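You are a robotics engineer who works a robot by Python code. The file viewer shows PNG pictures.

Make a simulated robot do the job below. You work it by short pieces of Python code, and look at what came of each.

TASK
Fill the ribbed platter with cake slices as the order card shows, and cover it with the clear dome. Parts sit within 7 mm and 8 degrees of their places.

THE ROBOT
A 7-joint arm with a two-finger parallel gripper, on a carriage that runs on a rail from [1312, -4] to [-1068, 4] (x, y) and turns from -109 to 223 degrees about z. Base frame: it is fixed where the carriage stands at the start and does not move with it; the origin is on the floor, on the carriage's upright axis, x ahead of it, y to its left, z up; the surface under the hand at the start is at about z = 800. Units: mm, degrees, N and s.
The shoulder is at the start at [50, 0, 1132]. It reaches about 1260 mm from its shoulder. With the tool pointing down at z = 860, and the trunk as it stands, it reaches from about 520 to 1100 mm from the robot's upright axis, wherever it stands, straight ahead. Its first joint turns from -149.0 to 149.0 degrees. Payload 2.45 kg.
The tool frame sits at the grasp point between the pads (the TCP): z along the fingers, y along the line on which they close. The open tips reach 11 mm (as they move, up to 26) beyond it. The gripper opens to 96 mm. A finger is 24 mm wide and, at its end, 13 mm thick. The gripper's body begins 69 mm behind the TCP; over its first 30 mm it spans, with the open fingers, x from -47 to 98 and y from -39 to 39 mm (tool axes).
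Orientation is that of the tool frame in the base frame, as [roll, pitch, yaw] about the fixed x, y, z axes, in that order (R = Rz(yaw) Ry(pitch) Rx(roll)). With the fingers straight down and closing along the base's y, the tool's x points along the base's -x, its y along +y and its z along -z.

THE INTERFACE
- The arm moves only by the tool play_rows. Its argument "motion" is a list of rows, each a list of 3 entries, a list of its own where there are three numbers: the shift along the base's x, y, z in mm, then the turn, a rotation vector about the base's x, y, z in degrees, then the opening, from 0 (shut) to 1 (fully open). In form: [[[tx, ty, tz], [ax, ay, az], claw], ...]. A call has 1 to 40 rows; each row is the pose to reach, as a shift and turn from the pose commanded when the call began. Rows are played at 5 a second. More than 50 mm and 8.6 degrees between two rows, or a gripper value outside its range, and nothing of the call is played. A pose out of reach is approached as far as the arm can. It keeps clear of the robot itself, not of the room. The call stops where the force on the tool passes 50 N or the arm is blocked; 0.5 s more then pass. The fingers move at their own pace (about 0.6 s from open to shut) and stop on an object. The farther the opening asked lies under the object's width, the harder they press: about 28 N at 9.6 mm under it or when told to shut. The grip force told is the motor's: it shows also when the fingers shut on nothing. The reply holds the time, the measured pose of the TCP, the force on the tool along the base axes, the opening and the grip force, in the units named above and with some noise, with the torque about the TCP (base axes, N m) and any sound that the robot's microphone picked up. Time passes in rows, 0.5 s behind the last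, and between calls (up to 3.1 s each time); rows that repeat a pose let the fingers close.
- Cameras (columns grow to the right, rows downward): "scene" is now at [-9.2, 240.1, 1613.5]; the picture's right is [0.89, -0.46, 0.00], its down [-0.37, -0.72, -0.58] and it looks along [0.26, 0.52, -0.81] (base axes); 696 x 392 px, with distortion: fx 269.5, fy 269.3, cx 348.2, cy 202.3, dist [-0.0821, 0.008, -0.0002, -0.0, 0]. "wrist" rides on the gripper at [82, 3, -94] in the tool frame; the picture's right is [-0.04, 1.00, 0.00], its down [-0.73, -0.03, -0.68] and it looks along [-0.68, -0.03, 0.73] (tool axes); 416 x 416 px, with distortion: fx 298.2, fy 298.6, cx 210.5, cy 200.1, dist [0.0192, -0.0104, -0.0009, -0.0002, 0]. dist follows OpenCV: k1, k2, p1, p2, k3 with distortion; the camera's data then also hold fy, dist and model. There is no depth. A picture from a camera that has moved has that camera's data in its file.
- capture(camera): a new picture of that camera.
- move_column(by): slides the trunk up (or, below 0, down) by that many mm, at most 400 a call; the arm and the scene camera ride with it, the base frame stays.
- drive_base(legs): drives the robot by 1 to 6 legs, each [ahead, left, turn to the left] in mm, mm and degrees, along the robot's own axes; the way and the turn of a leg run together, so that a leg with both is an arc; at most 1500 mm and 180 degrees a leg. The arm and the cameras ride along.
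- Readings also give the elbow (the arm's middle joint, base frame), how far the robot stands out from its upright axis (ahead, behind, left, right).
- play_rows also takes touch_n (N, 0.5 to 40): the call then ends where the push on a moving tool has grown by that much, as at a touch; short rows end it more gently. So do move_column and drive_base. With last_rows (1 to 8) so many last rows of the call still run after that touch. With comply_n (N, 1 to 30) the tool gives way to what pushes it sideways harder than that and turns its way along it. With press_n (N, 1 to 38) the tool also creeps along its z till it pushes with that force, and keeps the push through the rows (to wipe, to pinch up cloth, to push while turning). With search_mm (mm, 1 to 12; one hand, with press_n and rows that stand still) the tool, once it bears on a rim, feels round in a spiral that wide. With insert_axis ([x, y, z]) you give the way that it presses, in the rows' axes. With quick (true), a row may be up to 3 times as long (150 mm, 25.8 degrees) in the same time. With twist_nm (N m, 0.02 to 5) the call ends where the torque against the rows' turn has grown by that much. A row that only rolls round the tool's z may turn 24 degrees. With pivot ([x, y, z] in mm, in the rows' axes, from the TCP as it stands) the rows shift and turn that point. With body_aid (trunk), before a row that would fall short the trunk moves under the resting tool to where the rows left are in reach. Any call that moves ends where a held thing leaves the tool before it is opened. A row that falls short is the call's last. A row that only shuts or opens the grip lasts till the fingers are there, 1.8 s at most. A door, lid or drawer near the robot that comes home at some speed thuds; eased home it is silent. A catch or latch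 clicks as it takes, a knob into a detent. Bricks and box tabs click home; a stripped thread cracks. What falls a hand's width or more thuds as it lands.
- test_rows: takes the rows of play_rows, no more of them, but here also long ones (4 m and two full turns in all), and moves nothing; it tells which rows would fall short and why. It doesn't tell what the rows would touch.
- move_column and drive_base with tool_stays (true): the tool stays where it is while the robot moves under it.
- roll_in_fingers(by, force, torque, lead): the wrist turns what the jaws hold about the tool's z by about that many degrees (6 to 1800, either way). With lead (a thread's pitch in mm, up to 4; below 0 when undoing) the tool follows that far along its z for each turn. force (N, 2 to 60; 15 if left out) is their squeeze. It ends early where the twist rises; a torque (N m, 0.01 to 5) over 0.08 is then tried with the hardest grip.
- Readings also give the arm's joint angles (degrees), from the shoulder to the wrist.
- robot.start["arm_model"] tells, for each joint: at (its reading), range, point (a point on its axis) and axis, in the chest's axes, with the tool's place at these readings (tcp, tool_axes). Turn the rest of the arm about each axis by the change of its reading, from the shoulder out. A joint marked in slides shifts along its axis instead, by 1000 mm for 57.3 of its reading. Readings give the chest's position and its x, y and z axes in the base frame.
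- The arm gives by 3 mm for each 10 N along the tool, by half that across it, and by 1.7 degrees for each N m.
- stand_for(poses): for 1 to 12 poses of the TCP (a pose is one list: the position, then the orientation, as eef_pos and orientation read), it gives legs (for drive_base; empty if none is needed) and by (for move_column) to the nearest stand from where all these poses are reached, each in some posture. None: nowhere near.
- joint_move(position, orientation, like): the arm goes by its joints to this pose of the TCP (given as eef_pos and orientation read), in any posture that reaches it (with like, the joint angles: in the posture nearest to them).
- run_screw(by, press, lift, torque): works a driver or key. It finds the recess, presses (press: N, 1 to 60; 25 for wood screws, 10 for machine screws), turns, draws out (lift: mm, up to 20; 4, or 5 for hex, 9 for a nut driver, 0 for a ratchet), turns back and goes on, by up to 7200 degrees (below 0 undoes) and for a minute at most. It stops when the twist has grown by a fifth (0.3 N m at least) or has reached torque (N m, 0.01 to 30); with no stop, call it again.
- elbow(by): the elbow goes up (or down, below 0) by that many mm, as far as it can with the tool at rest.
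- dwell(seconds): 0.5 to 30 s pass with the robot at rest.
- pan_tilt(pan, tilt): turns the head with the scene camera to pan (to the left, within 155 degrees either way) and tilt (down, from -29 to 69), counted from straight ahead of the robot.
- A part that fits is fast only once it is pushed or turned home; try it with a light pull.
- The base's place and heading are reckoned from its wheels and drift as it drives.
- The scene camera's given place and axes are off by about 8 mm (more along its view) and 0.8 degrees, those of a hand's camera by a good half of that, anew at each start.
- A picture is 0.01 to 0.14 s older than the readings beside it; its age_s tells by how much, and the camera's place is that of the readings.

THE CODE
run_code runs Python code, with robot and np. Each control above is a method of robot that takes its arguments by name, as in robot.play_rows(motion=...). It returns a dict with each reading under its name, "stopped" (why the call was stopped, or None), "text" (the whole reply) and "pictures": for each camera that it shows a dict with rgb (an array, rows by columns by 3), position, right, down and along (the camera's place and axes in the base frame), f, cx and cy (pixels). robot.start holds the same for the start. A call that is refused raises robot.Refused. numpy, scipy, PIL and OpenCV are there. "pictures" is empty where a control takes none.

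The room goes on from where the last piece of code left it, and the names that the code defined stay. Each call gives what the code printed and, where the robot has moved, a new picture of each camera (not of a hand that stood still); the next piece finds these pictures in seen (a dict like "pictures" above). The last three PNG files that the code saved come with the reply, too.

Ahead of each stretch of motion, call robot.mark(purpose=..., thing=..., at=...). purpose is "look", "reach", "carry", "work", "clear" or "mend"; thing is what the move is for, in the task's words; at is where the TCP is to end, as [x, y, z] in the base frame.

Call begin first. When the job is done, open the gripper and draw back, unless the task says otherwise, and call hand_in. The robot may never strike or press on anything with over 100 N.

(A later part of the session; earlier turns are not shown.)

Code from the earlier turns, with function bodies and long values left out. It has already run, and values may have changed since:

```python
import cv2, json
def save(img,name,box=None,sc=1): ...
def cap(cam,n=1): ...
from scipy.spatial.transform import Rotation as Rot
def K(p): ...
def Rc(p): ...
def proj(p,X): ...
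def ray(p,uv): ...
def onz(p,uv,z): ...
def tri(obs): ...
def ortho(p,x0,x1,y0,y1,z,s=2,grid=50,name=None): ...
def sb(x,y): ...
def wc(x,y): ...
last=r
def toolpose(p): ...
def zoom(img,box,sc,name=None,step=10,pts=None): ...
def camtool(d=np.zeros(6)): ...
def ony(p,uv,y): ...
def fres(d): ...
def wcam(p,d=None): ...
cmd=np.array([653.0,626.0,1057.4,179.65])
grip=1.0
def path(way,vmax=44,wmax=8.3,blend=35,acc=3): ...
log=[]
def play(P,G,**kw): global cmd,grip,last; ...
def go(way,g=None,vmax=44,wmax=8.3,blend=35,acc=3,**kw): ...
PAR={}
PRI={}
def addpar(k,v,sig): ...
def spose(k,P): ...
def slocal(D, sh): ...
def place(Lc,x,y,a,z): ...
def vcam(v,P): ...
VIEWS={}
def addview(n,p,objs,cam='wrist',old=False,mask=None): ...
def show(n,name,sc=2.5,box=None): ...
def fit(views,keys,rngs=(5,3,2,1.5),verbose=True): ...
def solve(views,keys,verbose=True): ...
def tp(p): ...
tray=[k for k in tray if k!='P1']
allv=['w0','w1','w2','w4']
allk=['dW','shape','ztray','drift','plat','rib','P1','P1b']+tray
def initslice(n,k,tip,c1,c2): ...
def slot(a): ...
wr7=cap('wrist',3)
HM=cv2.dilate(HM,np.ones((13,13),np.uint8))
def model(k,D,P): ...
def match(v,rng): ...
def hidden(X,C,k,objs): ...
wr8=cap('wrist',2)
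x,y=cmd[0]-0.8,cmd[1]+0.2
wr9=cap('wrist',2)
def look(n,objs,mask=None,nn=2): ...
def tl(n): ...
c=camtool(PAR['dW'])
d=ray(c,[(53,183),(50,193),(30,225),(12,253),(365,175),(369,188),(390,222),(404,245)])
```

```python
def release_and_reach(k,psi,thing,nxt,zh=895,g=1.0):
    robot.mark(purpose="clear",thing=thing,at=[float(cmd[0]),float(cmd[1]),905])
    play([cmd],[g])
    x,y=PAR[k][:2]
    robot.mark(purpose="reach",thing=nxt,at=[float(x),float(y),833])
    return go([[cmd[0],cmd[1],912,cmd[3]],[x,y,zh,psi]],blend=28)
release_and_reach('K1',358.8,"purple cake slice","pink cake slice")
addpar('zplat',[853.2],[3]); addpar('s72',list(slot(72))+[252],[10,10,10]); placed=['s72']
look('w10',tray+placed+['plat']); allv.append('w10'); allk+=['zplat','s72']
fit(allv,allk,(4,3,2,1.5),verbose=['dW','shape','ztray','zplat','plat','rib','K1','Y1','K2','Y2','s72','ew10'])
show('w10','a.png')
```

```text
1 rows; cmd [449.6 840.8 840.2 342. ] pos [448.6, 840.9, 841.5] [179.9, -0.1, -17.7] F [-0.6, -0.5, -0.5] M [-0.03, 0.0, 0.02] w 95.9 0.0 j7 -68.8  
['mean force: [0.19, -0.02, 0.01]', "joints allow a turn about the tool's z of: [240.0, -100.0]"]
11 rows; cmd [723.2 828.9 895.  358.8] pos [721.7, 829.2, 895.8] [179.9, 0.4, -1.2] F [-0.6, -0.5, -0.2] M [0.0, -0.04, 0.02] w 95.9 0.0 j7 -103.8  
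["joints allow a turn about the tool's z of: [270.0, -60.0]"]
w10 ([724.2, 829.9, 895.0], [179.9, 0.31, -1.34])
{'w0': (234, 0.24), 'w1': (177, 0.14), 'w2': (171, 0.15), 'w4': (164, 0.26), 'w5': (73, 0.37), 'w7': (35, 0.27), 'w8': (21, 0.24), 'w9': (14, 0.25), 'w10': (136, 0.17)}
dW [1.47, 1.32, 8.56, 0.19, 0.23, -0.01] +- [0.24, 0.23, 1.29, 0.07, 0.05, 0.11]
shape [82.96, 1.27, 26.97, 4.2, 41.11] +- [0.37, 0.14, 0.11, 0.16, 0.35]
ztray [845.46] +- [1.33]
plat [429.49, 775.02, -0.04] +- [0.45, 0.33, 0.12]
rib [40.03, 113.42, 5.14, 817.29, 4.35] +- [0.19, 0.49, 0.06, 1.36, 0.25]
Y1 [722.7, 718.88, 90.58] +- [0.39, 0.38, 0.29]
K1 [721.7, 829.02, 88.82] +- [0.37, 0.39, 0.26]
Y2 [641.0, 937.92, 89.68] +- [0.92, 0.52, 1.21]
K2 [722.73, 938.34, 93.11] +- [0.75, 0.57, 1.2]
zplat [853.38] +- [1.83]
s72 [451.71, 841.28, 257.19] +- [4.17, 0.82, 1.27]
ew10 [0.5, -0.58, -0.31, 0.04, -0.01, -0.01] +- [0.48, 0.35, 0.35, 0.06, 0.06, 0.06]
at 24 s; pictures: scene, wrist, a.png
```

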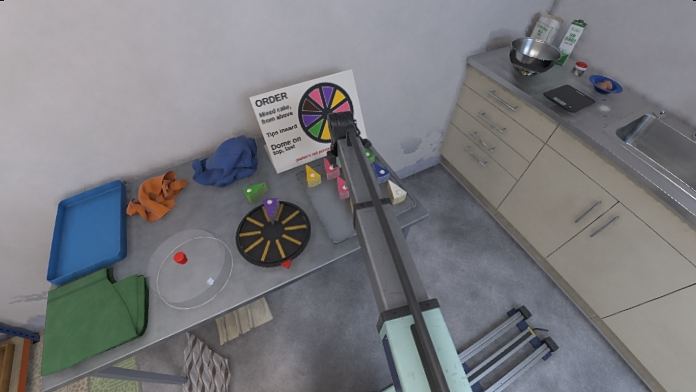

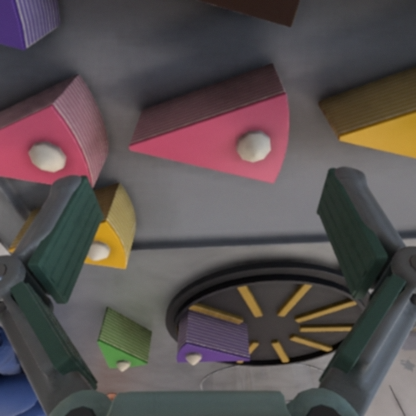

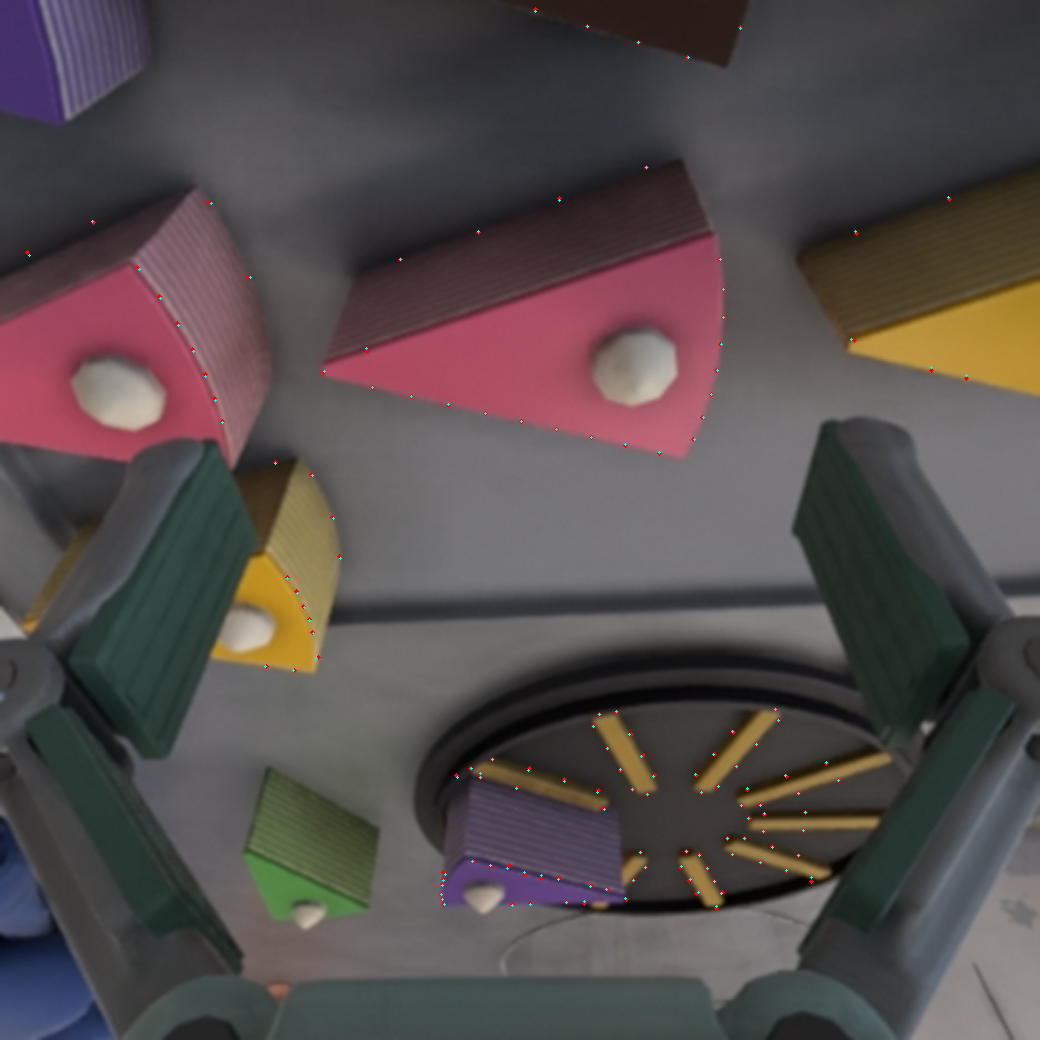

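```python
def pick(k,n,thing,z=833):
    off=(tl(n)-VIEWS[n]['cmd'][:3])[:2]*0.8
    x,y=PAR[k][:2]-off; psi=PAR[k][2]+90; psi+=180*round((cmd[3]-psi)/180)
    robot.mark(purpose="reach",thing=thing,at=[float(x),float(y),float(z)])
    r=go([[x,y,z+35,psi],[x,y,z,psi]],vmax=20,acc=1,blend=8,touch_n=6)
    if r['stopped']: return False
    r=play([cmd],[0.81])
    return 81<r['grip_width']<87 and r['grasp_force']>8
ok=pick('K1','w10',"pink cake slice"); print(ok)
wr11=cap('wrist',2); save(wr11['rgb'],'a.png',None,2.5)
```

```text
5 rows; cmd [721.4 829.1 833.  358.8] pos [719.9, 829.3, 833.8] [179.9, 0.4, -1.2] F [-0.3, 0.0, -0.6] M [-0.01, -0.01, 0.02] w 95.9 0.0 j7 -103.7  
["joints allow a turn about the tool's z of: [270.0, -60.0]"]
1 rows; cmd [721.4 829.1 833.  358.8] pos [720.0, 829.4, 833.8] [-179.7, 0.1, -1.3] F [0.0, -0.2, 0.9] M [-0.06, 0.03, 0.01] w 83.8 15.8 j7 -103.7  
['mean force: [-0.16, 0.16, 0.36]', "joints allow a turn about the tool's z of: [270.0, -60.0]"]
True
at 27 s; pictures: scene, wrist, a.png
```

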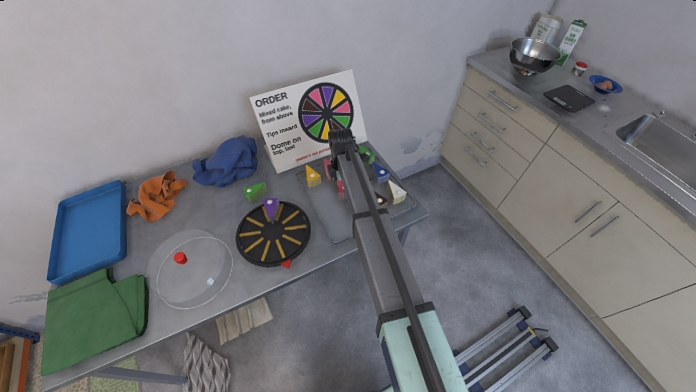

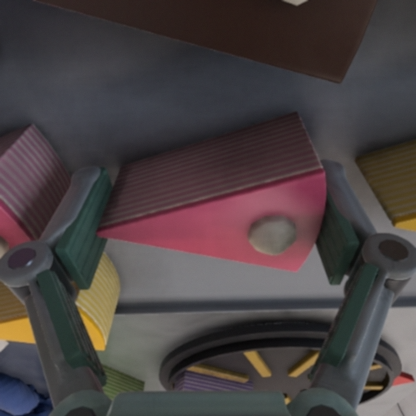

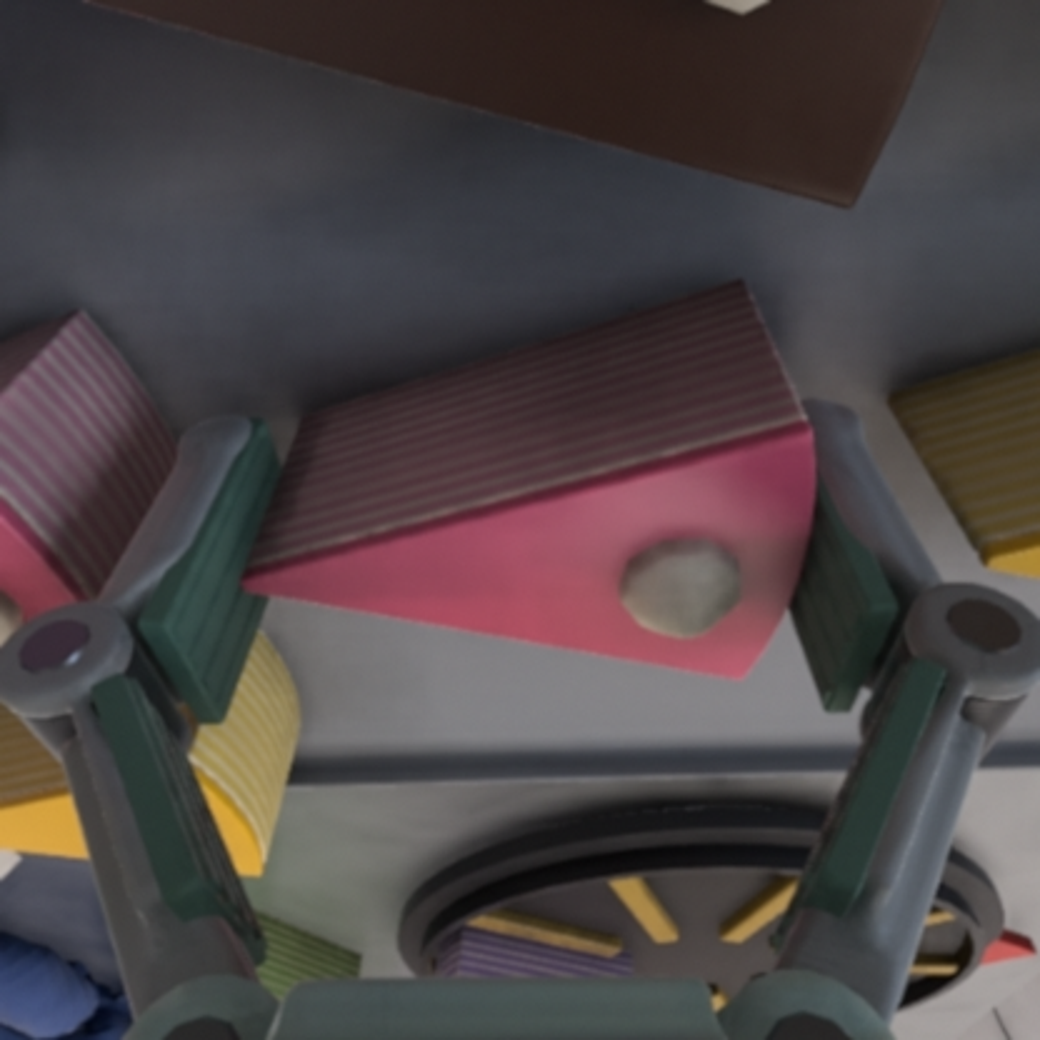

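```python
CM=np.zeros((416,416),np.uint8)
cv2.fillPoly(CM,[np.array([(0,250),(15,243),(40,239),(70,190),(73,173),(85,168),(105,167),(111,185),(96,232),(106,242),(90,290),(75,292),(107,385),(310,385),(332,285),(315,240),(327,200),(325,170),(320,160),(340,161),(347,180),(375,232),(400,232),(416,245),(416,416),(0,416)],np.int32)],1)
CM2=np.zeros((416,416),np.uint8)
cv2.fillPoly(CM2,[np.array([(0,250),(15,243),(40,239),(70,190),(73,173),(82,168),(86,215),(102,250),(90,290),(75,292),(107,385),(310,385),(332,285),(313,238),(322,226),(306,178),(311,160),(340,161),(347,180),(375,232),(400,232),(416,245),(416,416),(0,416)],np.int32)],1)
HMm=np.zeros((416,416),np.uint8)
cv2.fillPoly(HMm,[np.array([(0,250),(15,243),(40,239),(70,190),(73,173),(85,167),(120,165),(298,111),(320,159),(340,161),(347,180),(375,232),(400,232),(416,245),(416,416),(0,416)],np.int32)],1)
HMm=cv2.dilate(HMm,np.ones((13,13),np.uint8))
_spose=spose
def spose(k,P):
    if k=='H': return tuple(P['H'])
    return _spose(k,P)
def inhand(p,side,name=None):
    v=addview('hand',p,['H'],mask=np.zeros((416,416),np.uint8)); v['T']=(np.diag([-1.,1,-1]),np.zeros(3))
    addpar('H',[0,0,90*side,PAR['ztray'][0]-833],[3,3,5,.5])
    for rg in (6,4,3,2,1.5):
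        match(v,rg); solve(['hand'],['H'],False)
    if name: show('hand',name)
    h=PAR['H']; print('in hand',np.round(h,2).tolist(),len(v['m']['H'][0]))
    return np.array([h[0],h[1],h[2]-90*side])   # offsets at psi=180
print(inhand(wr7,1)); side=-1; ih=inhand(wr11,side,'b.png')
def target(a):
    psi=a+PAR['plat'][2]+180+90*side-ih[2]; 
    Q=Rot.from_euler('z',psi-180,degrees=True).as_matrix()[:2,:2]
    return slot(a)-Q@np.array([ih[0],0]),psi
def carry(a,psi0,thing,zh=884):
    (x,y),psi=target(a); psi+=360*round((psi0-psi)/360)
    robot.mark(purpose="carry",thing=thing,at=[float(x),float(y),841])
    return go([[cmd[0],cmd[1],915,cmd[3]],[x,y,922,psi],[x,y,zh,psi]],blend=28)
carry(108,198,"pink cake slice")
look('w12',placed+['plat'],HMm); allv.append('w12'); ih=inhand(VIEWS['w12']['p'],side)
fit(allv,allk,(4,2,1.5),verbose=['dW','plat','rib','ew12']); print(tl('w12'),target(108))
show('w12','a.png')
```

```text
in hand [-0.98, 0.14, 89.96, 12.29] 31
[-1.   0.1 -0. ]
in hand [-0.26, -0.14, -90.59, 11.76] 28
25 rows; cmd [408.5 840.7 884.  198.6] pos [406.5, 839.6, 884.9] [180.0, 0.2, -161.3] F [0.1, -0.5, -0.9] M [-0.01, -0.02, 0.01] w 83.8 14.8 j7 77.6  
["joints allow a turn about the tool's z of: [90.0, -250.0]"]
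w12 ([407.8, 840.2, 885.3], [-179.98, 0.14, -161.34])
in hand [-0.62, -0.44, -90.6, 12.22] 29
{'w0': (235, 0.25), 'w1': (177, 0.13), 'w2': (171, 0.14), 'w4': (164, 0.27), 'w5': (75, 0.32), 'w7': (35, 0.29), 'w8': (21, 0.27), 'w9': (14, 0.29), 'w10': (151, 0.26), 'w12': (28, 0.14)}
dW [1.57, 1.29, 8.48, 0.15, 0.25, -0.0] +- [0.23, 0.22, 1.29, 0.06, 0.05, 0.1]
plat [429.97, 774.98, -0.12] +- [0.32, 0.29, 0.11]
rib [39.83, 112.96, 5.18, 817.69, 4.19] +- [0.14, 0.41, 0.06, 1.33, 0.24]
ew12 [-0.29, 0.37, 0.06, -0.01, 0.0, 0.05] +- [0.46, 0.33, 0.42, 0.07, 0.07, 0.06]
[407.3 840.6 884.8] (array([409.4, 840.8]), np.float64(198.47253743731667))
at 33 s; pictures: scene, wrist, b.png, a.png
```

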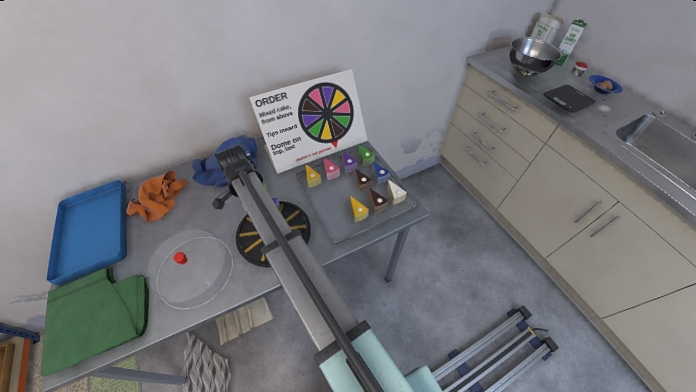

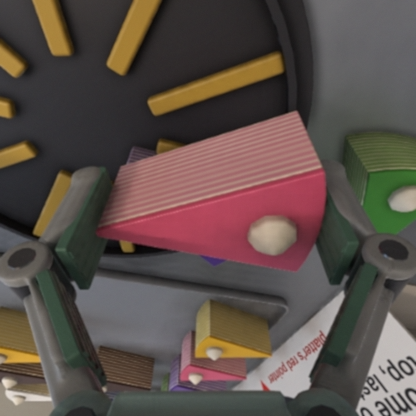

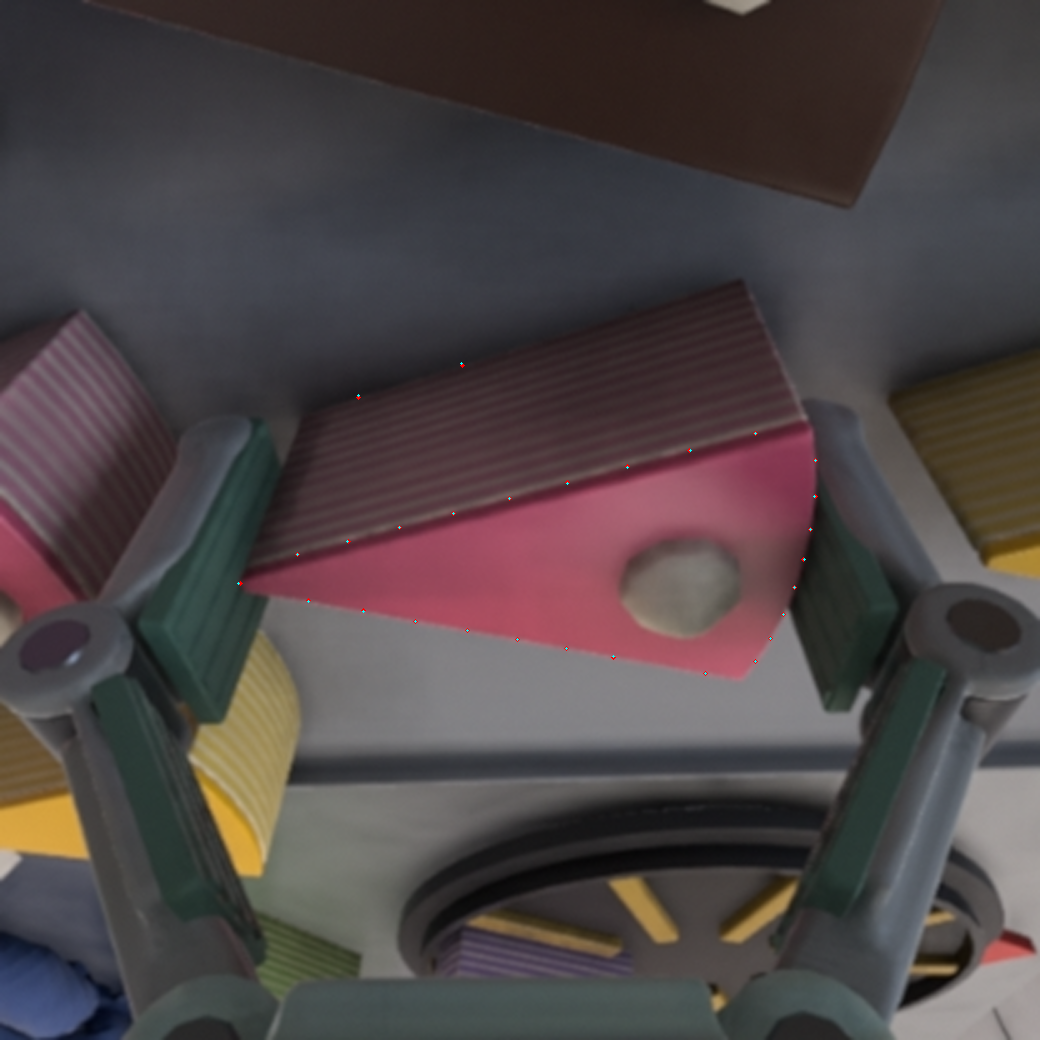

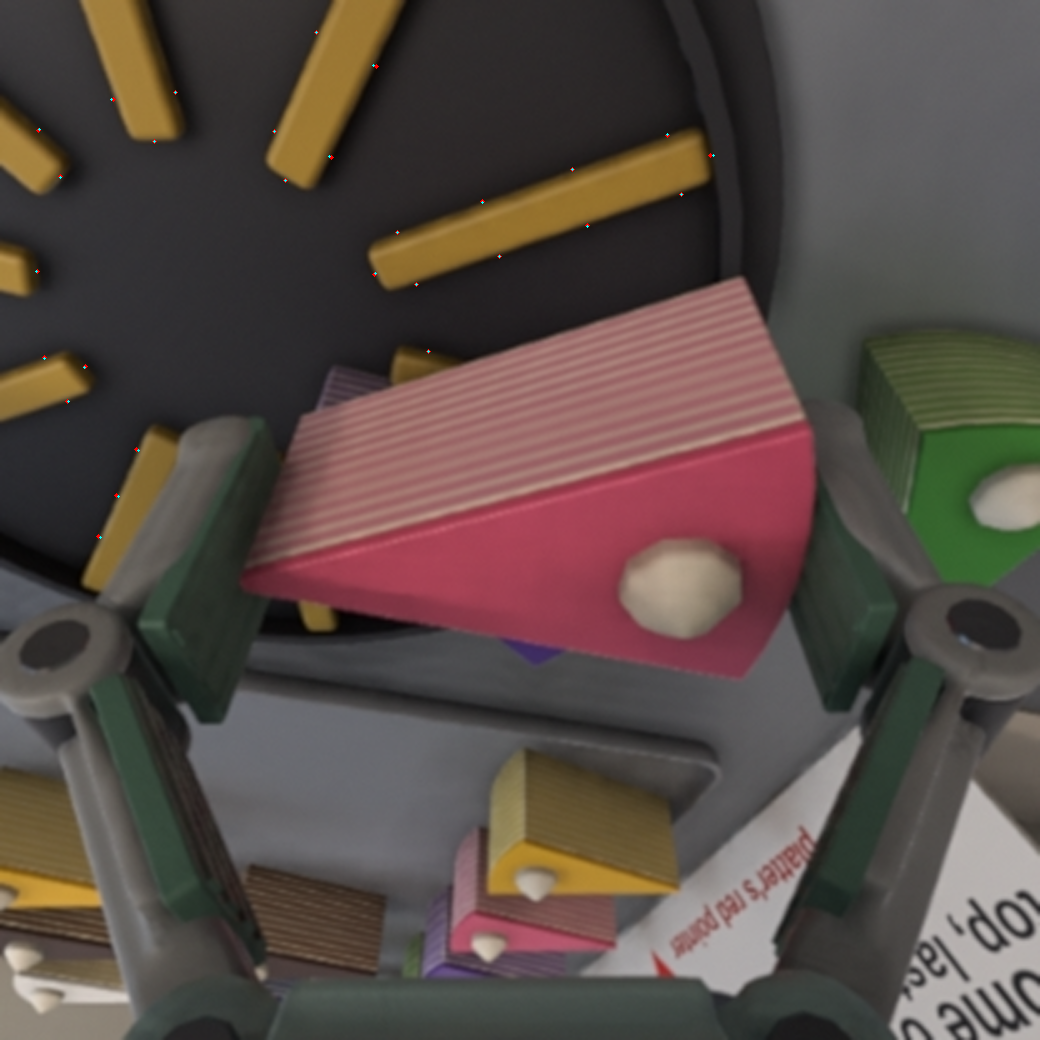

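```python
c=vcam(VIEWS['w12'],PAR); Q=np.r_[onz(c,[wc(920,430)],841.5),onz(c,[wc(867,345)],800)]
print(Q,np.linalg.norm(Q[:,:2]-PAR['plat'][:2],axis=1))
def setdown(a,n):
    (x,y),psi=target(a); psi+=360*round((cmd[3]-psi)/360)
    x,y=np.array([x,y])-(tl(n)-VIEWS[n]['cmd'][:3])[:2]*0.8
    r=play([[x,y,z,psi] for z in (872,860,850,845,842,840,838.5,837)],[grip]*8,touch_n=3)
    if r['stopped']:
        p=cap('wrist',1); cmd[2]=(r['eef_pos'][2]+toolpose(p)[1][2])/2-0.5
    return r
if np.linalg.norm(Q[:,:2]-PAR['plat'][:2],axis=1).min()>134:
    r=setdown(108,'w12')
    look('w13',placed+['plat'],HMm); fit(['w13'],[],(3,2),verbose=[]); print(tl('w13'),target(108),cmd); inhand(VIEWS['w13']['p'],side)
    show('w13','a.png')
```

```text
[[396.5 926.6 841.5]
 [399.4 931.2 800. ]] [155.2 159.2]
8 rows; cmd [410.3 841.  837.  198.5] pos [408.8, 840.1, 841.7] [-179.9, 0.2, -161.1] F [0.1, 0.7, 0.4] M [-0.05, 0.0, -0.01] w 83.8 15.2 j7 77.4 STOP stopped in row 8: the force on the tool changed by as much as was asked; the commanded pose now lies on the row's line, as far along as the tool got
["joints allow a turn about the tool's z of: [90.0, -250.0]", "stopped in row 8: the force on the tool changed by as much as was asked; the commanded pose now lies on the row's line, as far along as the tool got"]
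w13 ([410.3, 840.5, 842.6], [-179.86, 0.14, -161.25])
[409.1 840.7 841.7] (array([409.4, 840.8]), np.float64(198.47253743731667)) [410.3 841.  841.7 198.5]
in hand [-1.06, -0.65, -90.56, 12.66] 29
at 36 s; pictures: scene, wrist, a.png
```

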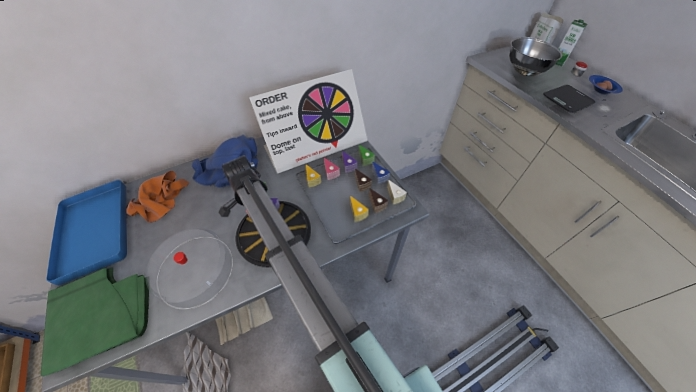

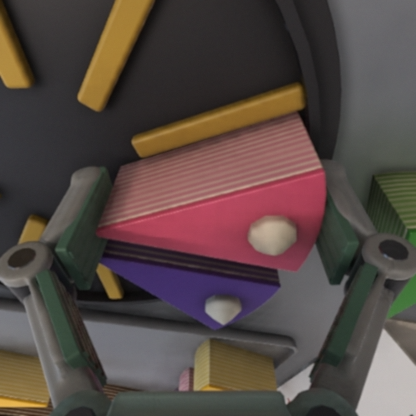

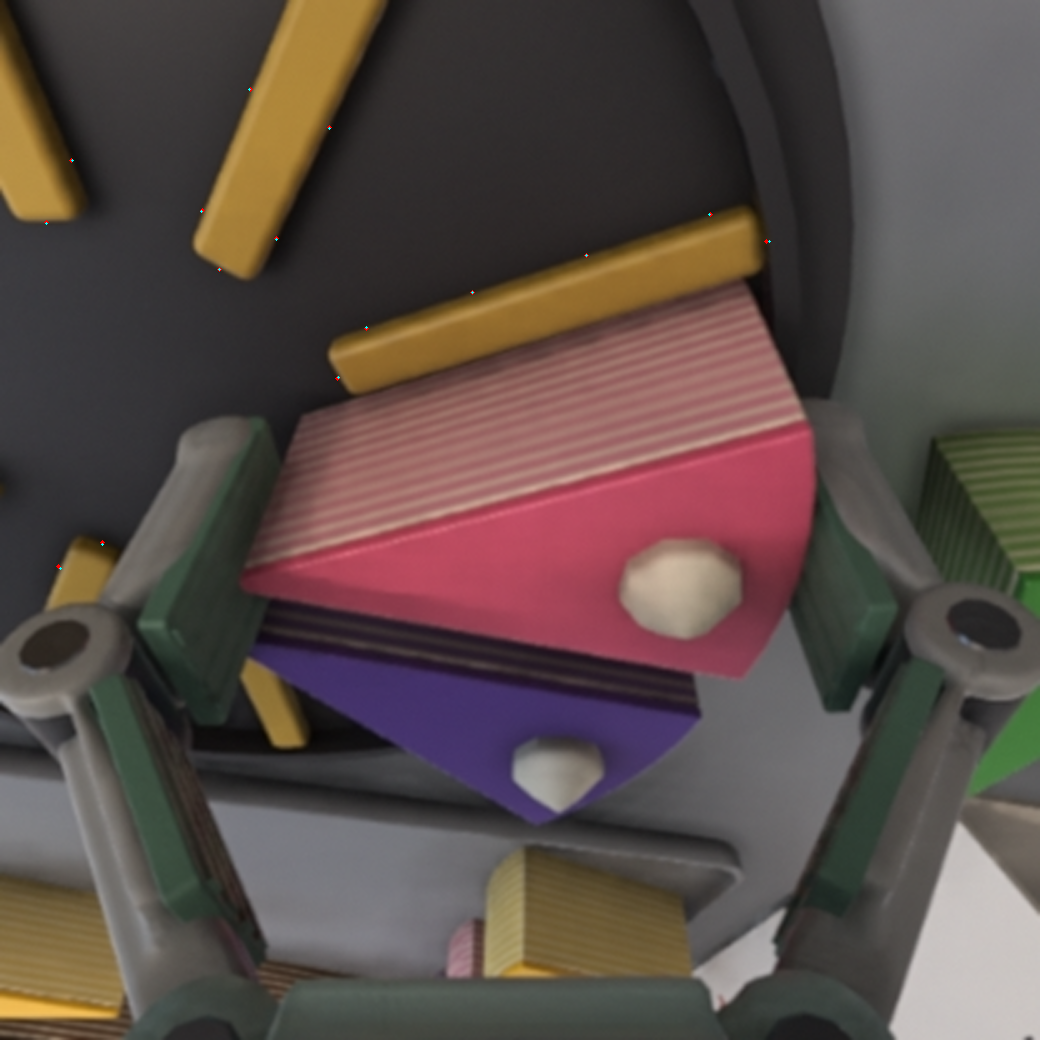

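```python
def done(k,a):
    tray.remove(k); addpar('s%d'%a,list(slot(a))+[a+180],[2,2,2]); placed.append('s%d'%a)
done('K1',108); PRI['s72']=(np.r_[slot(72),252],np.array([2,2,2.])); PAR['s72']=PRI['s72'][0].copy()
allv.append('w13')
release_and_reach('Y1',180.6,"pink cake slice","yellow cake slice",zh=886)
NV=13
def lookslice(k):
    global NV
    NV+=1; n='w%d'%NV; b=PAR[k].copy()
    look(n,tray+placed+['plat']); allv.append(n)
    fit([n],[],(4,3),verbose=False)
    for rg in(4,2,1.5):
        match(VIEWS[n],rg); solve(allv,allk+['e'+m for m in allv],False)
    print(k,'was',b,'now',PAR[k],'points',len(VIEWS[n]['m'].get(k,[[]])[0]),'tool',tl(n),'plat',PAR['plat'],'dW',np.round(PAR['dW'],2).tolist())
    show(n,'a.png',2); return n
n=lookslice('Y1')
```

```text
1 rows; cmd [410.3 841.  841.7 198.5] pos [408.8, 840.1, 841.7] [-179.9, 0.2, -161.7] F [0.1, -0.2, 0.3] M [-0.05, 0.01, 0.0] w 96.3 0.0 j7 77.9  
['mean force: [0.6, -0.05, 0.22]', "joints allow a turn about the tool's z of: [90.0, -250.0]"]
12 rows; cmd [722.2 719.  886.  180.6] pos [720.8, 718.9, 886.3] [179.9, -0.2, -179.3] F [0.0, 0.0, 0.5] M [0.04, -0.04, -0.02] w 96.3 0.0 j7 72.2  
["joints allow a turn about the tool's z of: [100.0, -240.0]"]
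w14 ([721.8, 717.7, 887.1], [179.98, -0.26, -179.43])
Y1 was [722.2 719.   90.7] now [722.3 719.1  90.5] points 30 tool [721.3 718.9 887.1] plat [430.1 775.   -0.2] dW [1.68, 1.31, 8.63, 0.15, 0.23, 0.01]
at 40 s; pictures: scene, wrist, a.png
```

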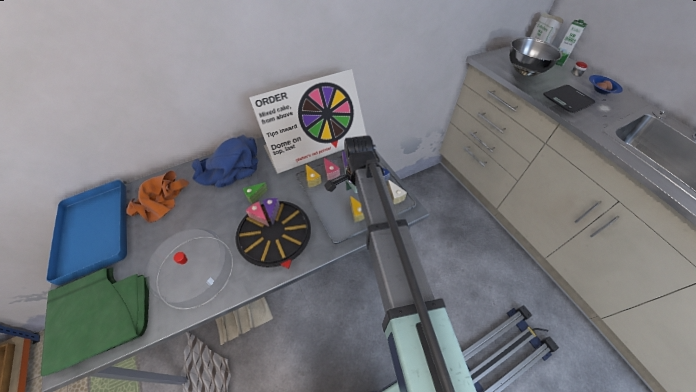

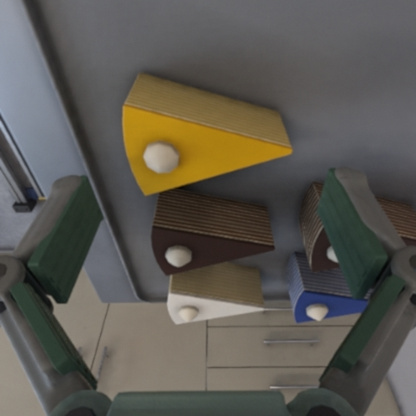

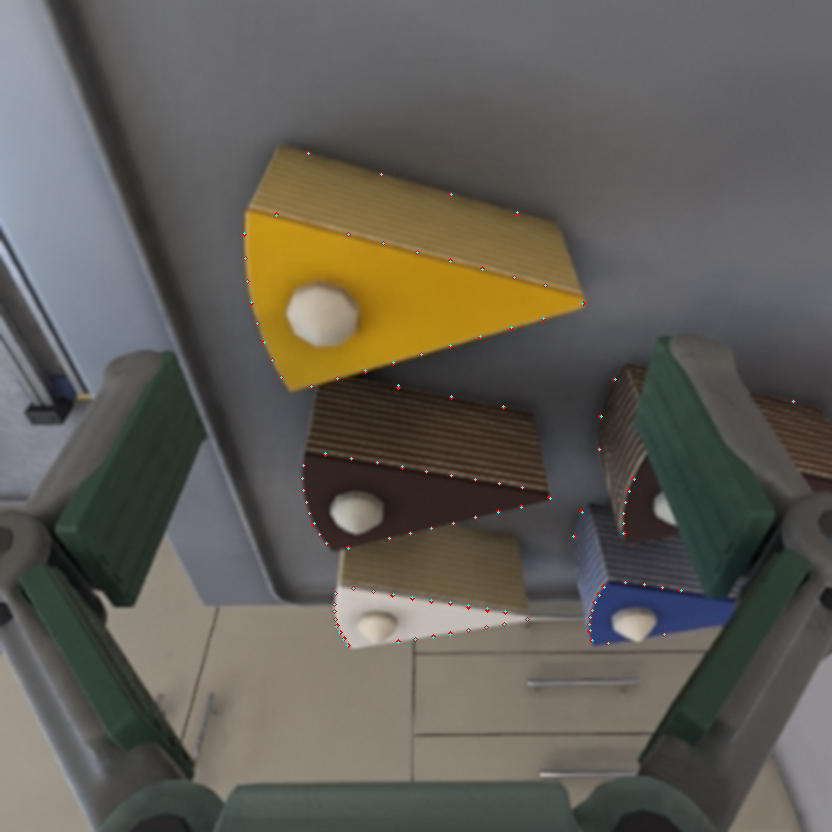

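```python
def transfer(k,n,a,psi0,thing,z=833):
    global side,ih,NV
    side=1 if np.cos(np.radians(PAR[k][2]-(cmd[3]-90)))>0 else -1
    if not pick(k,n,thing,z): print('PICK FAILED'); return False
    ih=inhand(cap('wrist',2),side,'b.png')
    if abs(ih[0])>2.5 or abs(ih[2])>3: print('odd grip'); return False
    r=carry(a,psi0,thing)
    if r['stopped'] or not 81<r['grip_width']<87: print('CARRY FAILED'); return False
    return seat(a)
def seat(a):
    global ih,NV
    M=HM if side>0 else HMm
    NV+=1; m='w%d'%NV; look(m,placed+['plat'],M); ih=inhand(VIEWS[m]['p'],side); allv.append(m)
    fit([m],[],(4,3,2,1.5),verbose=['e'+m]); show(m,'b.png',2); print('tool',tl(m),'target',target(a),{k:len(v[0]) for k,v in VIEWS[m]['m'].items()})
    if abs(ih[0])>2.5 or abs(ih[2])>3 or np.abs(PAR['e'+m][:3]).max()>2 or sum(len(v[0]) for v in VIEWS[m]['m'].values())<15: print('odd view'); return False
    r=setdown(a,m)
    NV+=1; m='w%d'%NV; look(m,placed+['plat'],M); fit([m],[],(3,2),verbose=False); print('tool',tl(m),'target',target(a),cmd); inhand(VIEWS[m]['p'],side); show(m,'a.png',2)
    return True
allk.append('s108')
transfer('Y1',n,36,306,"yellow cake slice")
```

```text
4 rows; cmd [723.  719.2 833.  180.5] pos [722.5, 718.7, 833.9] [179.9, -0.2, -179.3] F [0.5, -0.7, 0.2] M [-0.03, 0.03, 0.0] w 96.3 0.0 j7 72.1  
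["joints allow a turn about the tool's z of: [100.0, -240.0]"]
1 rows; cmd [723.  719.2 833.  180.5] pos [722.5, 718.6, 834.0] [179.9, -0.2, -179.3] F [-0.7, -0.9, 0.1] M [0.04, 0.01, -0.02] w 84.0 16.1 j7 72.1  
['mean force: [-0.02, 0.11, 0.17]', "joints allow a turn about the tool's z of: [100.0, -240.0]"]
in hand [-1.08, 0.68, 89.66, 12.54] 26
20 rows; cmd [485.4 816.2 884.  306.2] pos [484.2, 816.7, 883.9] [-180.0, 0.2, -53.6] F [-0.6, -0.3, -1.6] M [-0.02, 0.03, 0.02] w 84.0 15.4 j7 -35.3  
["joints allow a turn about the tool's z of: [200.0, -130.0]"]
w15 ([485.6, 816.8, 883.7], [-179.8, 0.26, -53.77])
in hand [-0.94, 0.71, 89.71, 12.34] 30
{'w15': (31, 0.29)}
ew15 [0.01, 0.1, 0.54, 0.0, -0.01, 0.03] +- [0.23, 0.13, 0.34, 0.07, 0.07, 0.05]
tool [485.1 816.7 884.4] target (array([485.5, 816.1]), np.float64(306.12117741456126)) {'plat': 31}
8 rows; cmd [485.8 815.7 837.  306.1] pos [486.5, 814.9, 842.3] [-180.0, 0.2, -53.6] F [-0.1, 0.0, 0.3] M [0.0, 0.04, 0.0] w 84.0 15.6 j7 -35.3 STOP stopped in row 7: the force on the tool changed by as much as was asked; the commanded pose now lies on the row's line, as far along as the tool got
["joints allow a turn about the tool's z of: [200.0, -130.0]", "stopped in row 7: the force on the tool changed by as much as was asked; the commanded pose now lies on the row's line, as far along as the tool got"]
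w16 ([485.4, 815.5, 841.5], [-179.92, 0.18, -53.82])
tool [485.5 815.4 842.1] target (array([485.5, 816.1]), np.float64(306.12117741456126)) [485.8 815.7 841.4 306.1]
in hand [-0.97, 0.79, 89.61, 12.43] 29
at 50 s; pictures: scene, wrist, b.png, a.png
```

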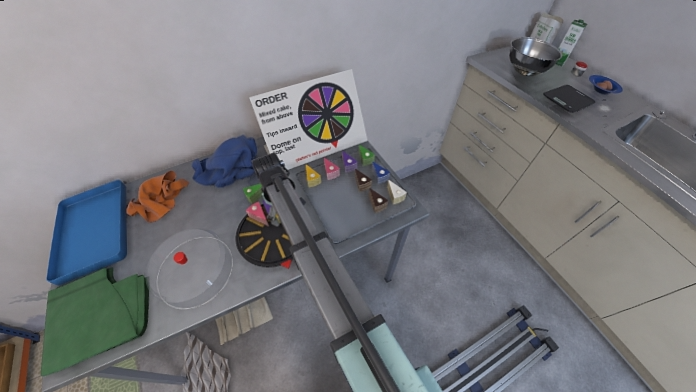

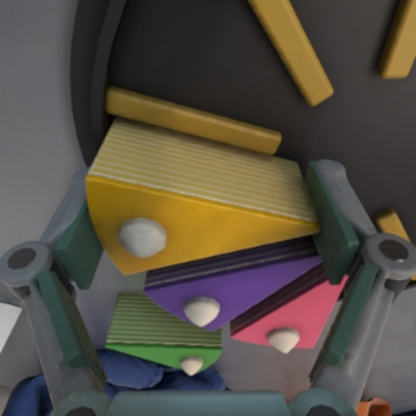

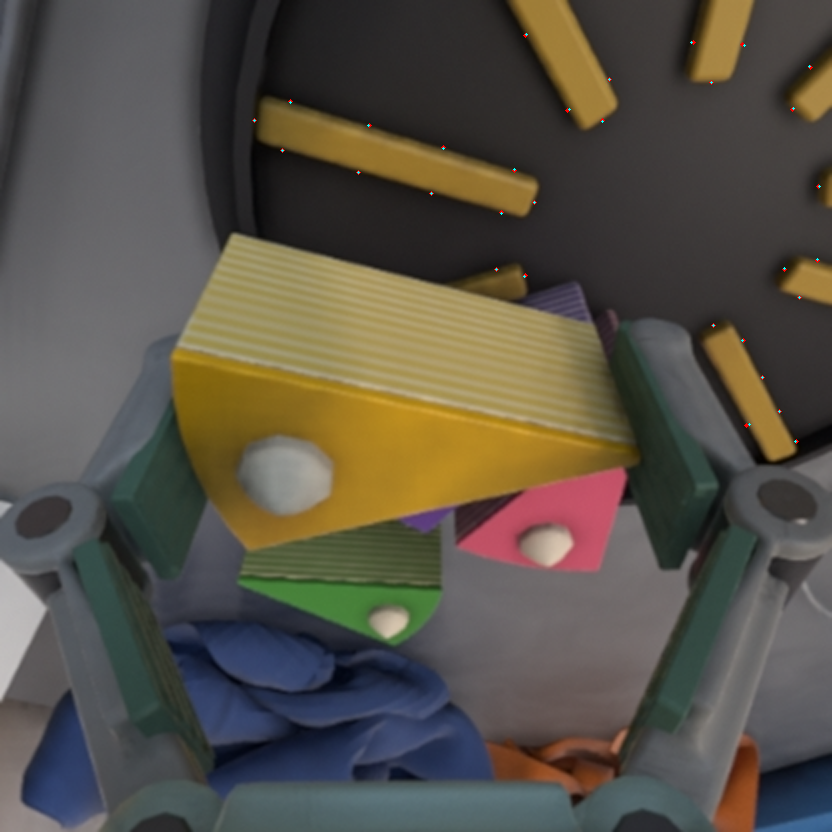

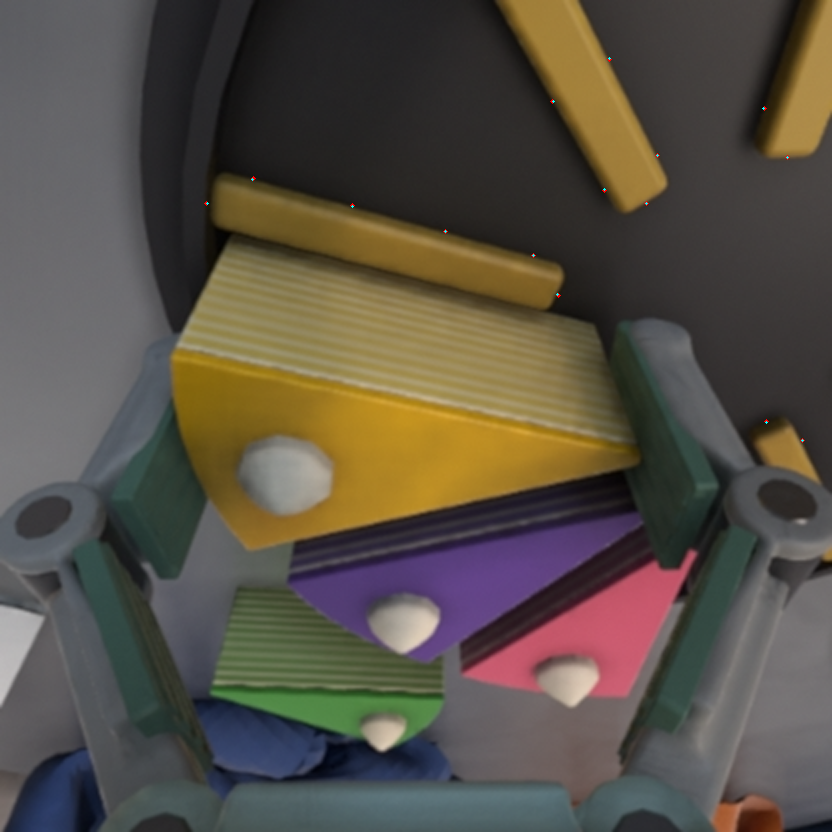

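```python
done('Y1',36); allk.append('s36')
release_and_reach('B1',PAR['B1'][2]+270,"yellow cake slice","brown cake slice",zh=886)
n=lookslice('B1')
```

```text
1 rows; cmd [485.8 815.7 841.4 306.1] pos [486.6, 814.9, 842.3] [-180.0, 0.2, -53.6] F [-0.1, 0.6, 0.3] M [-0.04, 0.01, 0.01] w 96.1 0.0 j7 -35.3  
['mean force: [0.06, -0.05, 0.06]', "joints allow a turn about the tool's z of: [200.0, -130.0]"]
12 rows; cmd [800.9 720.1 886.  362.2] pos [800.5, 720.2, 886.4] [179.7, 0.0, 2.1] F [-0.1, 0.4, 0.8] M [-0.01, -0.01, 0.02] w 96.1 0.0 j7 -114.7  
["joints allow a turn about the tool's z of: [280.0, -50.0]"]
w17 ([801.9, 720.1, 886.6], [179.82, 0.0, 2.1])
B1 was [800.9 720.1  92.2] now [801.  719.8  92.3] points 31 tool [801.1 720.6 886.5] plat [430.1 775.   -0.2] dW [1.59, 1.45, 8.65, 0.19, 0.26, 0.05]
at 54 s; pictures: scene, wrist, a.png
```

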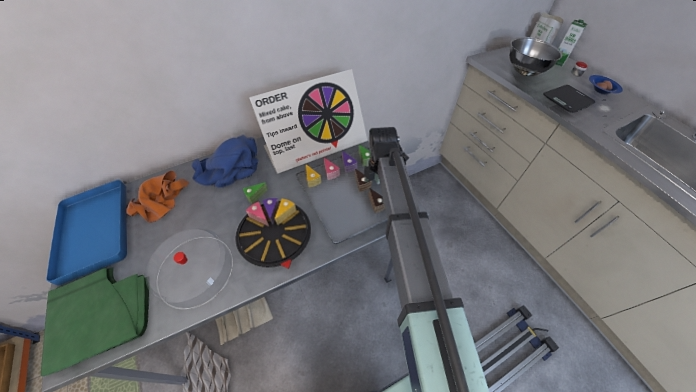

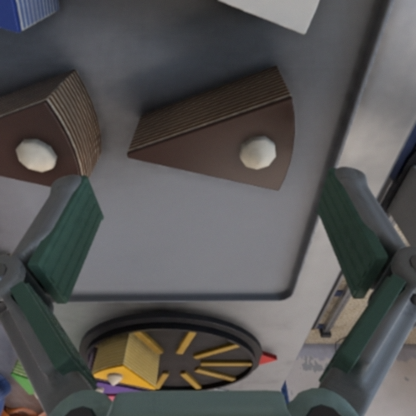

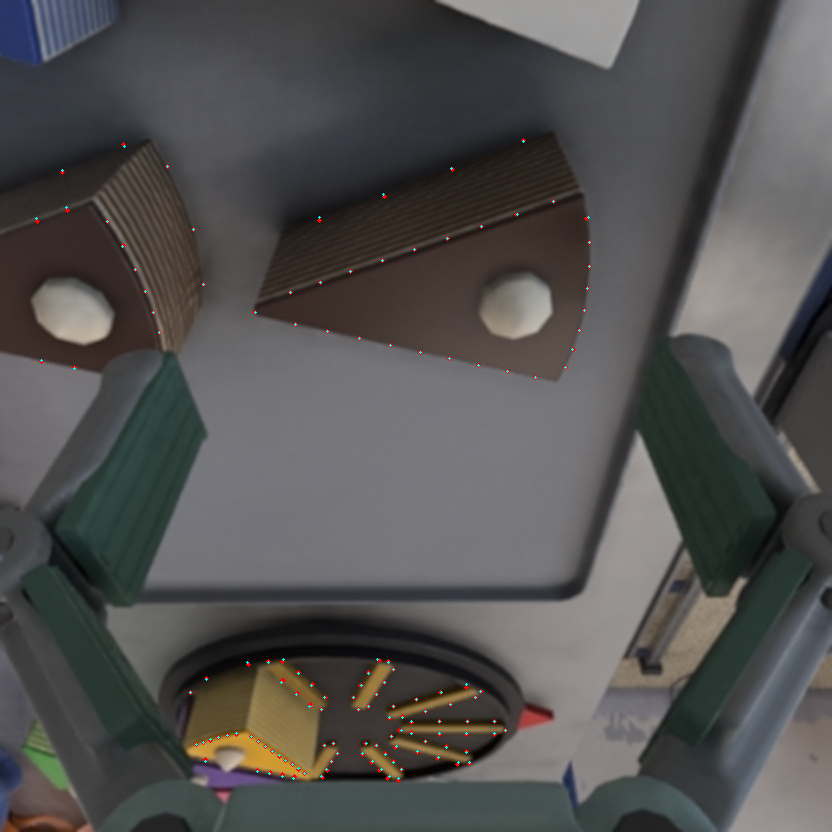

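```python
transfer('B1',n,144,234,"brown cake slice")
```

```text
4 rows; cmd [800.9 719.4 833.  362.3] pos [799.4, 719.8, 833.9] [179.7, -0.1, 2.1] F [0.2, 0.2, -0.4] M [0.03, 0.07, -0.01] w 96.1 0.1 j7 -114.6  
["joints allow a turn about the tool's z of: [280.0, -50.0]"]
1 rows; cmd [800.9 719.4 833.  362.3] pos [799.4, 719.8, 834.0] [179.8, -0.1, 2.1] F [-0.3, 0.1, -0.3] M [0.0, -0.02, 0.0] w 84.3 16.1 j7 -114.6  
['mean force: [0.41, -0.02, 0.39]', "joints allow a turn about the tool's z of: [280.0, -50.0]"]
in hand [-1.3, -0.2, -89.58, 11.57] 25
21 rows; cmd [375.2 816.8 884.  233.4] pos [374.1, 817.5, 884.6] [179.9, 0.1, -126.5] F [-0.5, -0.3, -1.0] M [-0.03, -0.02, 0.01] w 84.3 15.0 j7 45.3  
["joints allow a turn about the tool's z of: [120.0, -210.0]"]
w18 ([374.9, 818.1, 886.2], [179.98, 0.15, -126.63])
in hand [-1.2, -0.06, -89.63, 11.38] 29
{'w18': (30, 0.26)}
ew18 [0.08, -0.15, 0.33, -0.01, -0.01, 0.07] +- [0.24, 0.12, 0.34, 0.07, 0.07, 0.05]
tool [374.8 817.3 885.3] target (array([375.2, 816.7]), np.float64(233.4112080262571)) {'plat': 30}
8 rows; cmd [375.5 816.3 837.  233.4] pos [374.8, 817.3, 842.3] [179.9, 0.1, -126.5] F [0.2, -0.4, 0.8] M [0.0, 0.06, 0.01] w 84.3 15.6 j7 45.2 STOP stopped in row 8: the force on the tool changed by as much as was asked; the commanded pose now lies on the row's line, as far along as the tool got
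["joints allow a turn about the tool's z of: [120.0, -210.0]", "stopped in row 8: the force on the tool changed by as much as was asked; the commanded pose now lies on the row's line, as far along as the tool got"]
w19 ([374.0, 815.9, 842.6], [179.91, -0.0, -126.58])
tool [375.  816.3 842.2] target (array([375.2, 816.7]), np.float64(233.4112080262571)) [375.5 816.3 841.9 233.4]
in hand [-1.74, -0.51, -89.71, 12.33] 28
at 64 s; pictures: scene, wrist, b.png, a.png
```

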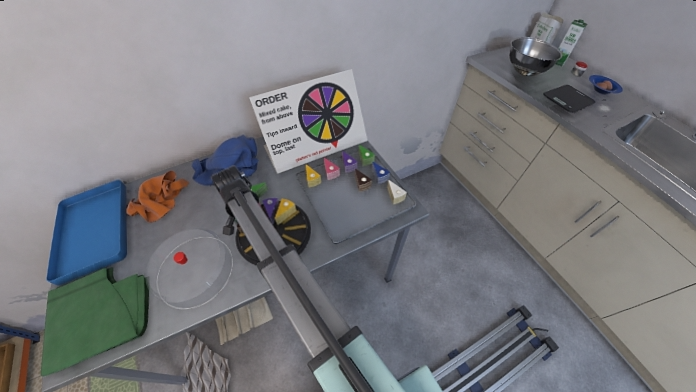

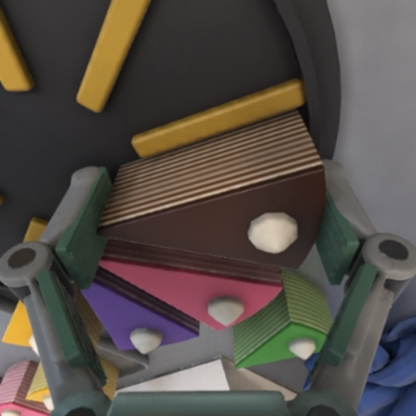

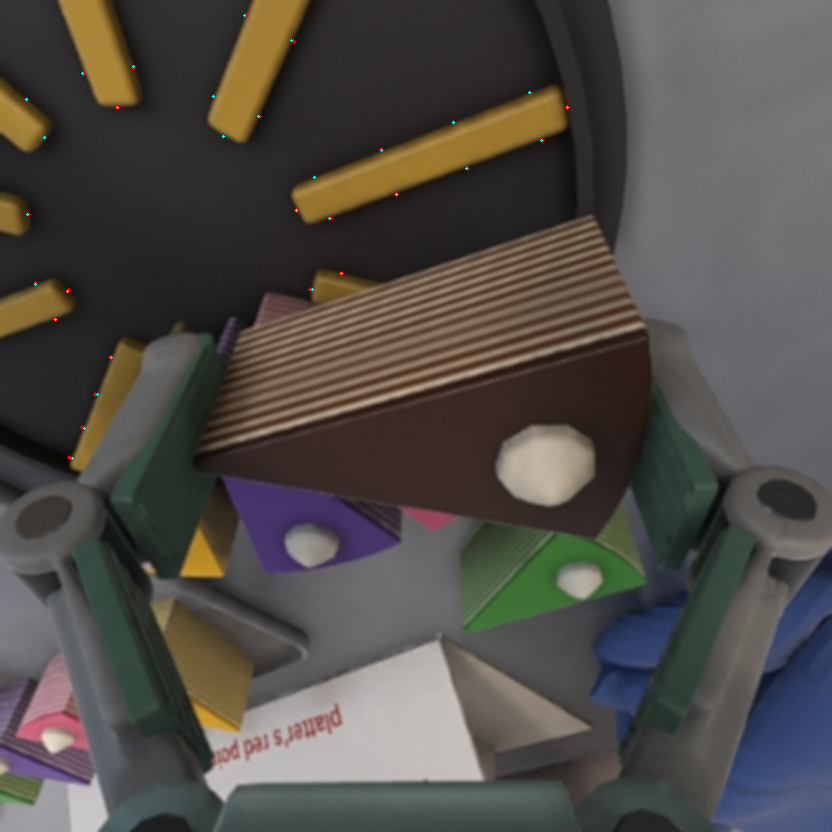

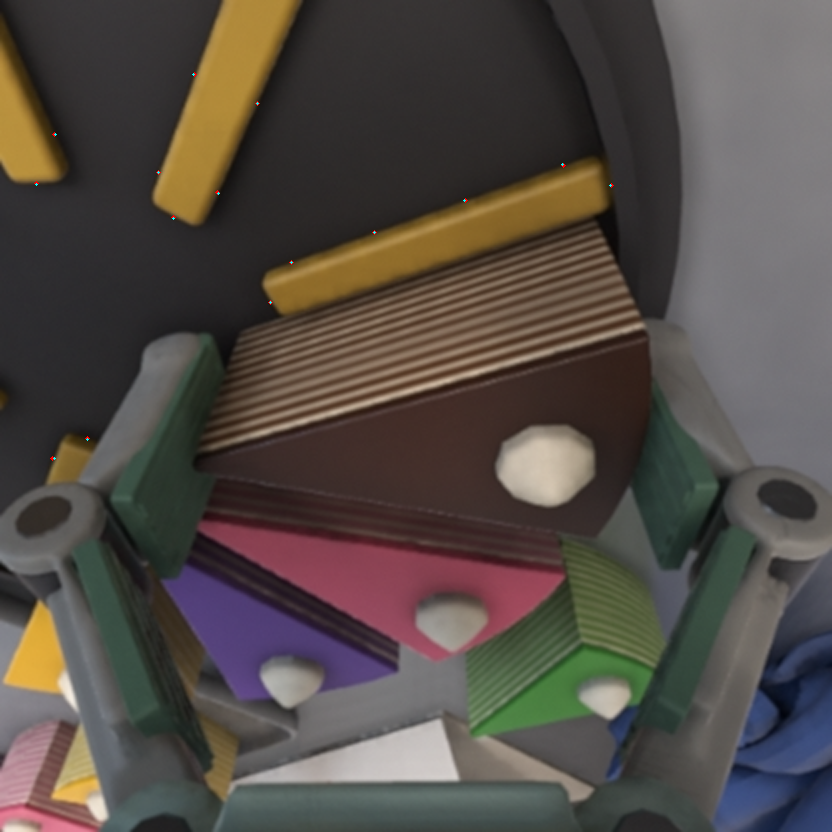

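```python
Q=onz(vcam(VIEWS['w18'],PAR),[(220,317),(110,351)],800); print(Q)
assert Q[:,1].min()>1020
done('B1',144); allk.append('s144')
release_and_reach('K2',PAR['K2'][2]+90,"brown cake slice","pink cake slice",zh=886)
n=lookslice('K2')
```

```text
[[ 531.7 1032.2  800. ]
 [ 719.1 1015.   800. ]]
Traceback (most recent call last):
  File "code31", line 3, in <module>
    assert Q[:,1].min()>1020
           ^^^^^^^^^^^^^^^^^
AssertionError
at 64 s; pictures: none, as the robot has not moved
```

```python
ortho(vcam(VIEWS['w12'],PAR),480,900,850,1120,800,2.4,50,'a.png')
sc=cap('scene',2)
m=np.zeros((392,696),np.uint8); cv2.fillPoly(m,[np.array([(205,165),(245,160),(300,250),(380,340),(310,380),(215,235)],np.int32)],1)
addview('s3',sc,[k for k in tray if k!='B1']+['s36','plat'],cam='scene',mask=m); VIEWS['s1']['objs']=['plat','P1','K1']
PAR['dS'][:]=[8,20,0,0,0,0]
fit(['s1','s3'],['dS'],(4,3,2,1.5,1.5)); fit(['s1','s3'],['dS','P2','G1'],(1.5,1.5))
show('s3','c.png',5,(230,140,430,280))
ortho(vcam(VIEWS['s3'],PAR),480,950,850,1120,800,2.2,50,'b.png')
```

```text
{'s1': (141, 0.67), 's3': (232, 0.28)}
dS [-1.15, 13.6, -2.95, 0.19, -0.19, -0.72] +- [3.77, 3.28, 2.69, 0.22, 0.2, 0.13]
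{'s1': (141, 0.69), 's3': (238, 0.15)}
dS [4.35, 13.88, -1.06, 0.1, 0.07, -0.51] +- [4.13, 3.49, 2.9, 0.24, 0.22, 0.14]
P2 [800.46, 939.9, 89.69] +- [0.96, 1.5, 1.91]
G1 [879.26, 939.46, 91.67] +- [1.01, 1.62, 2.03]
at 64 s; pictures: a.png, c.png, b.png
```

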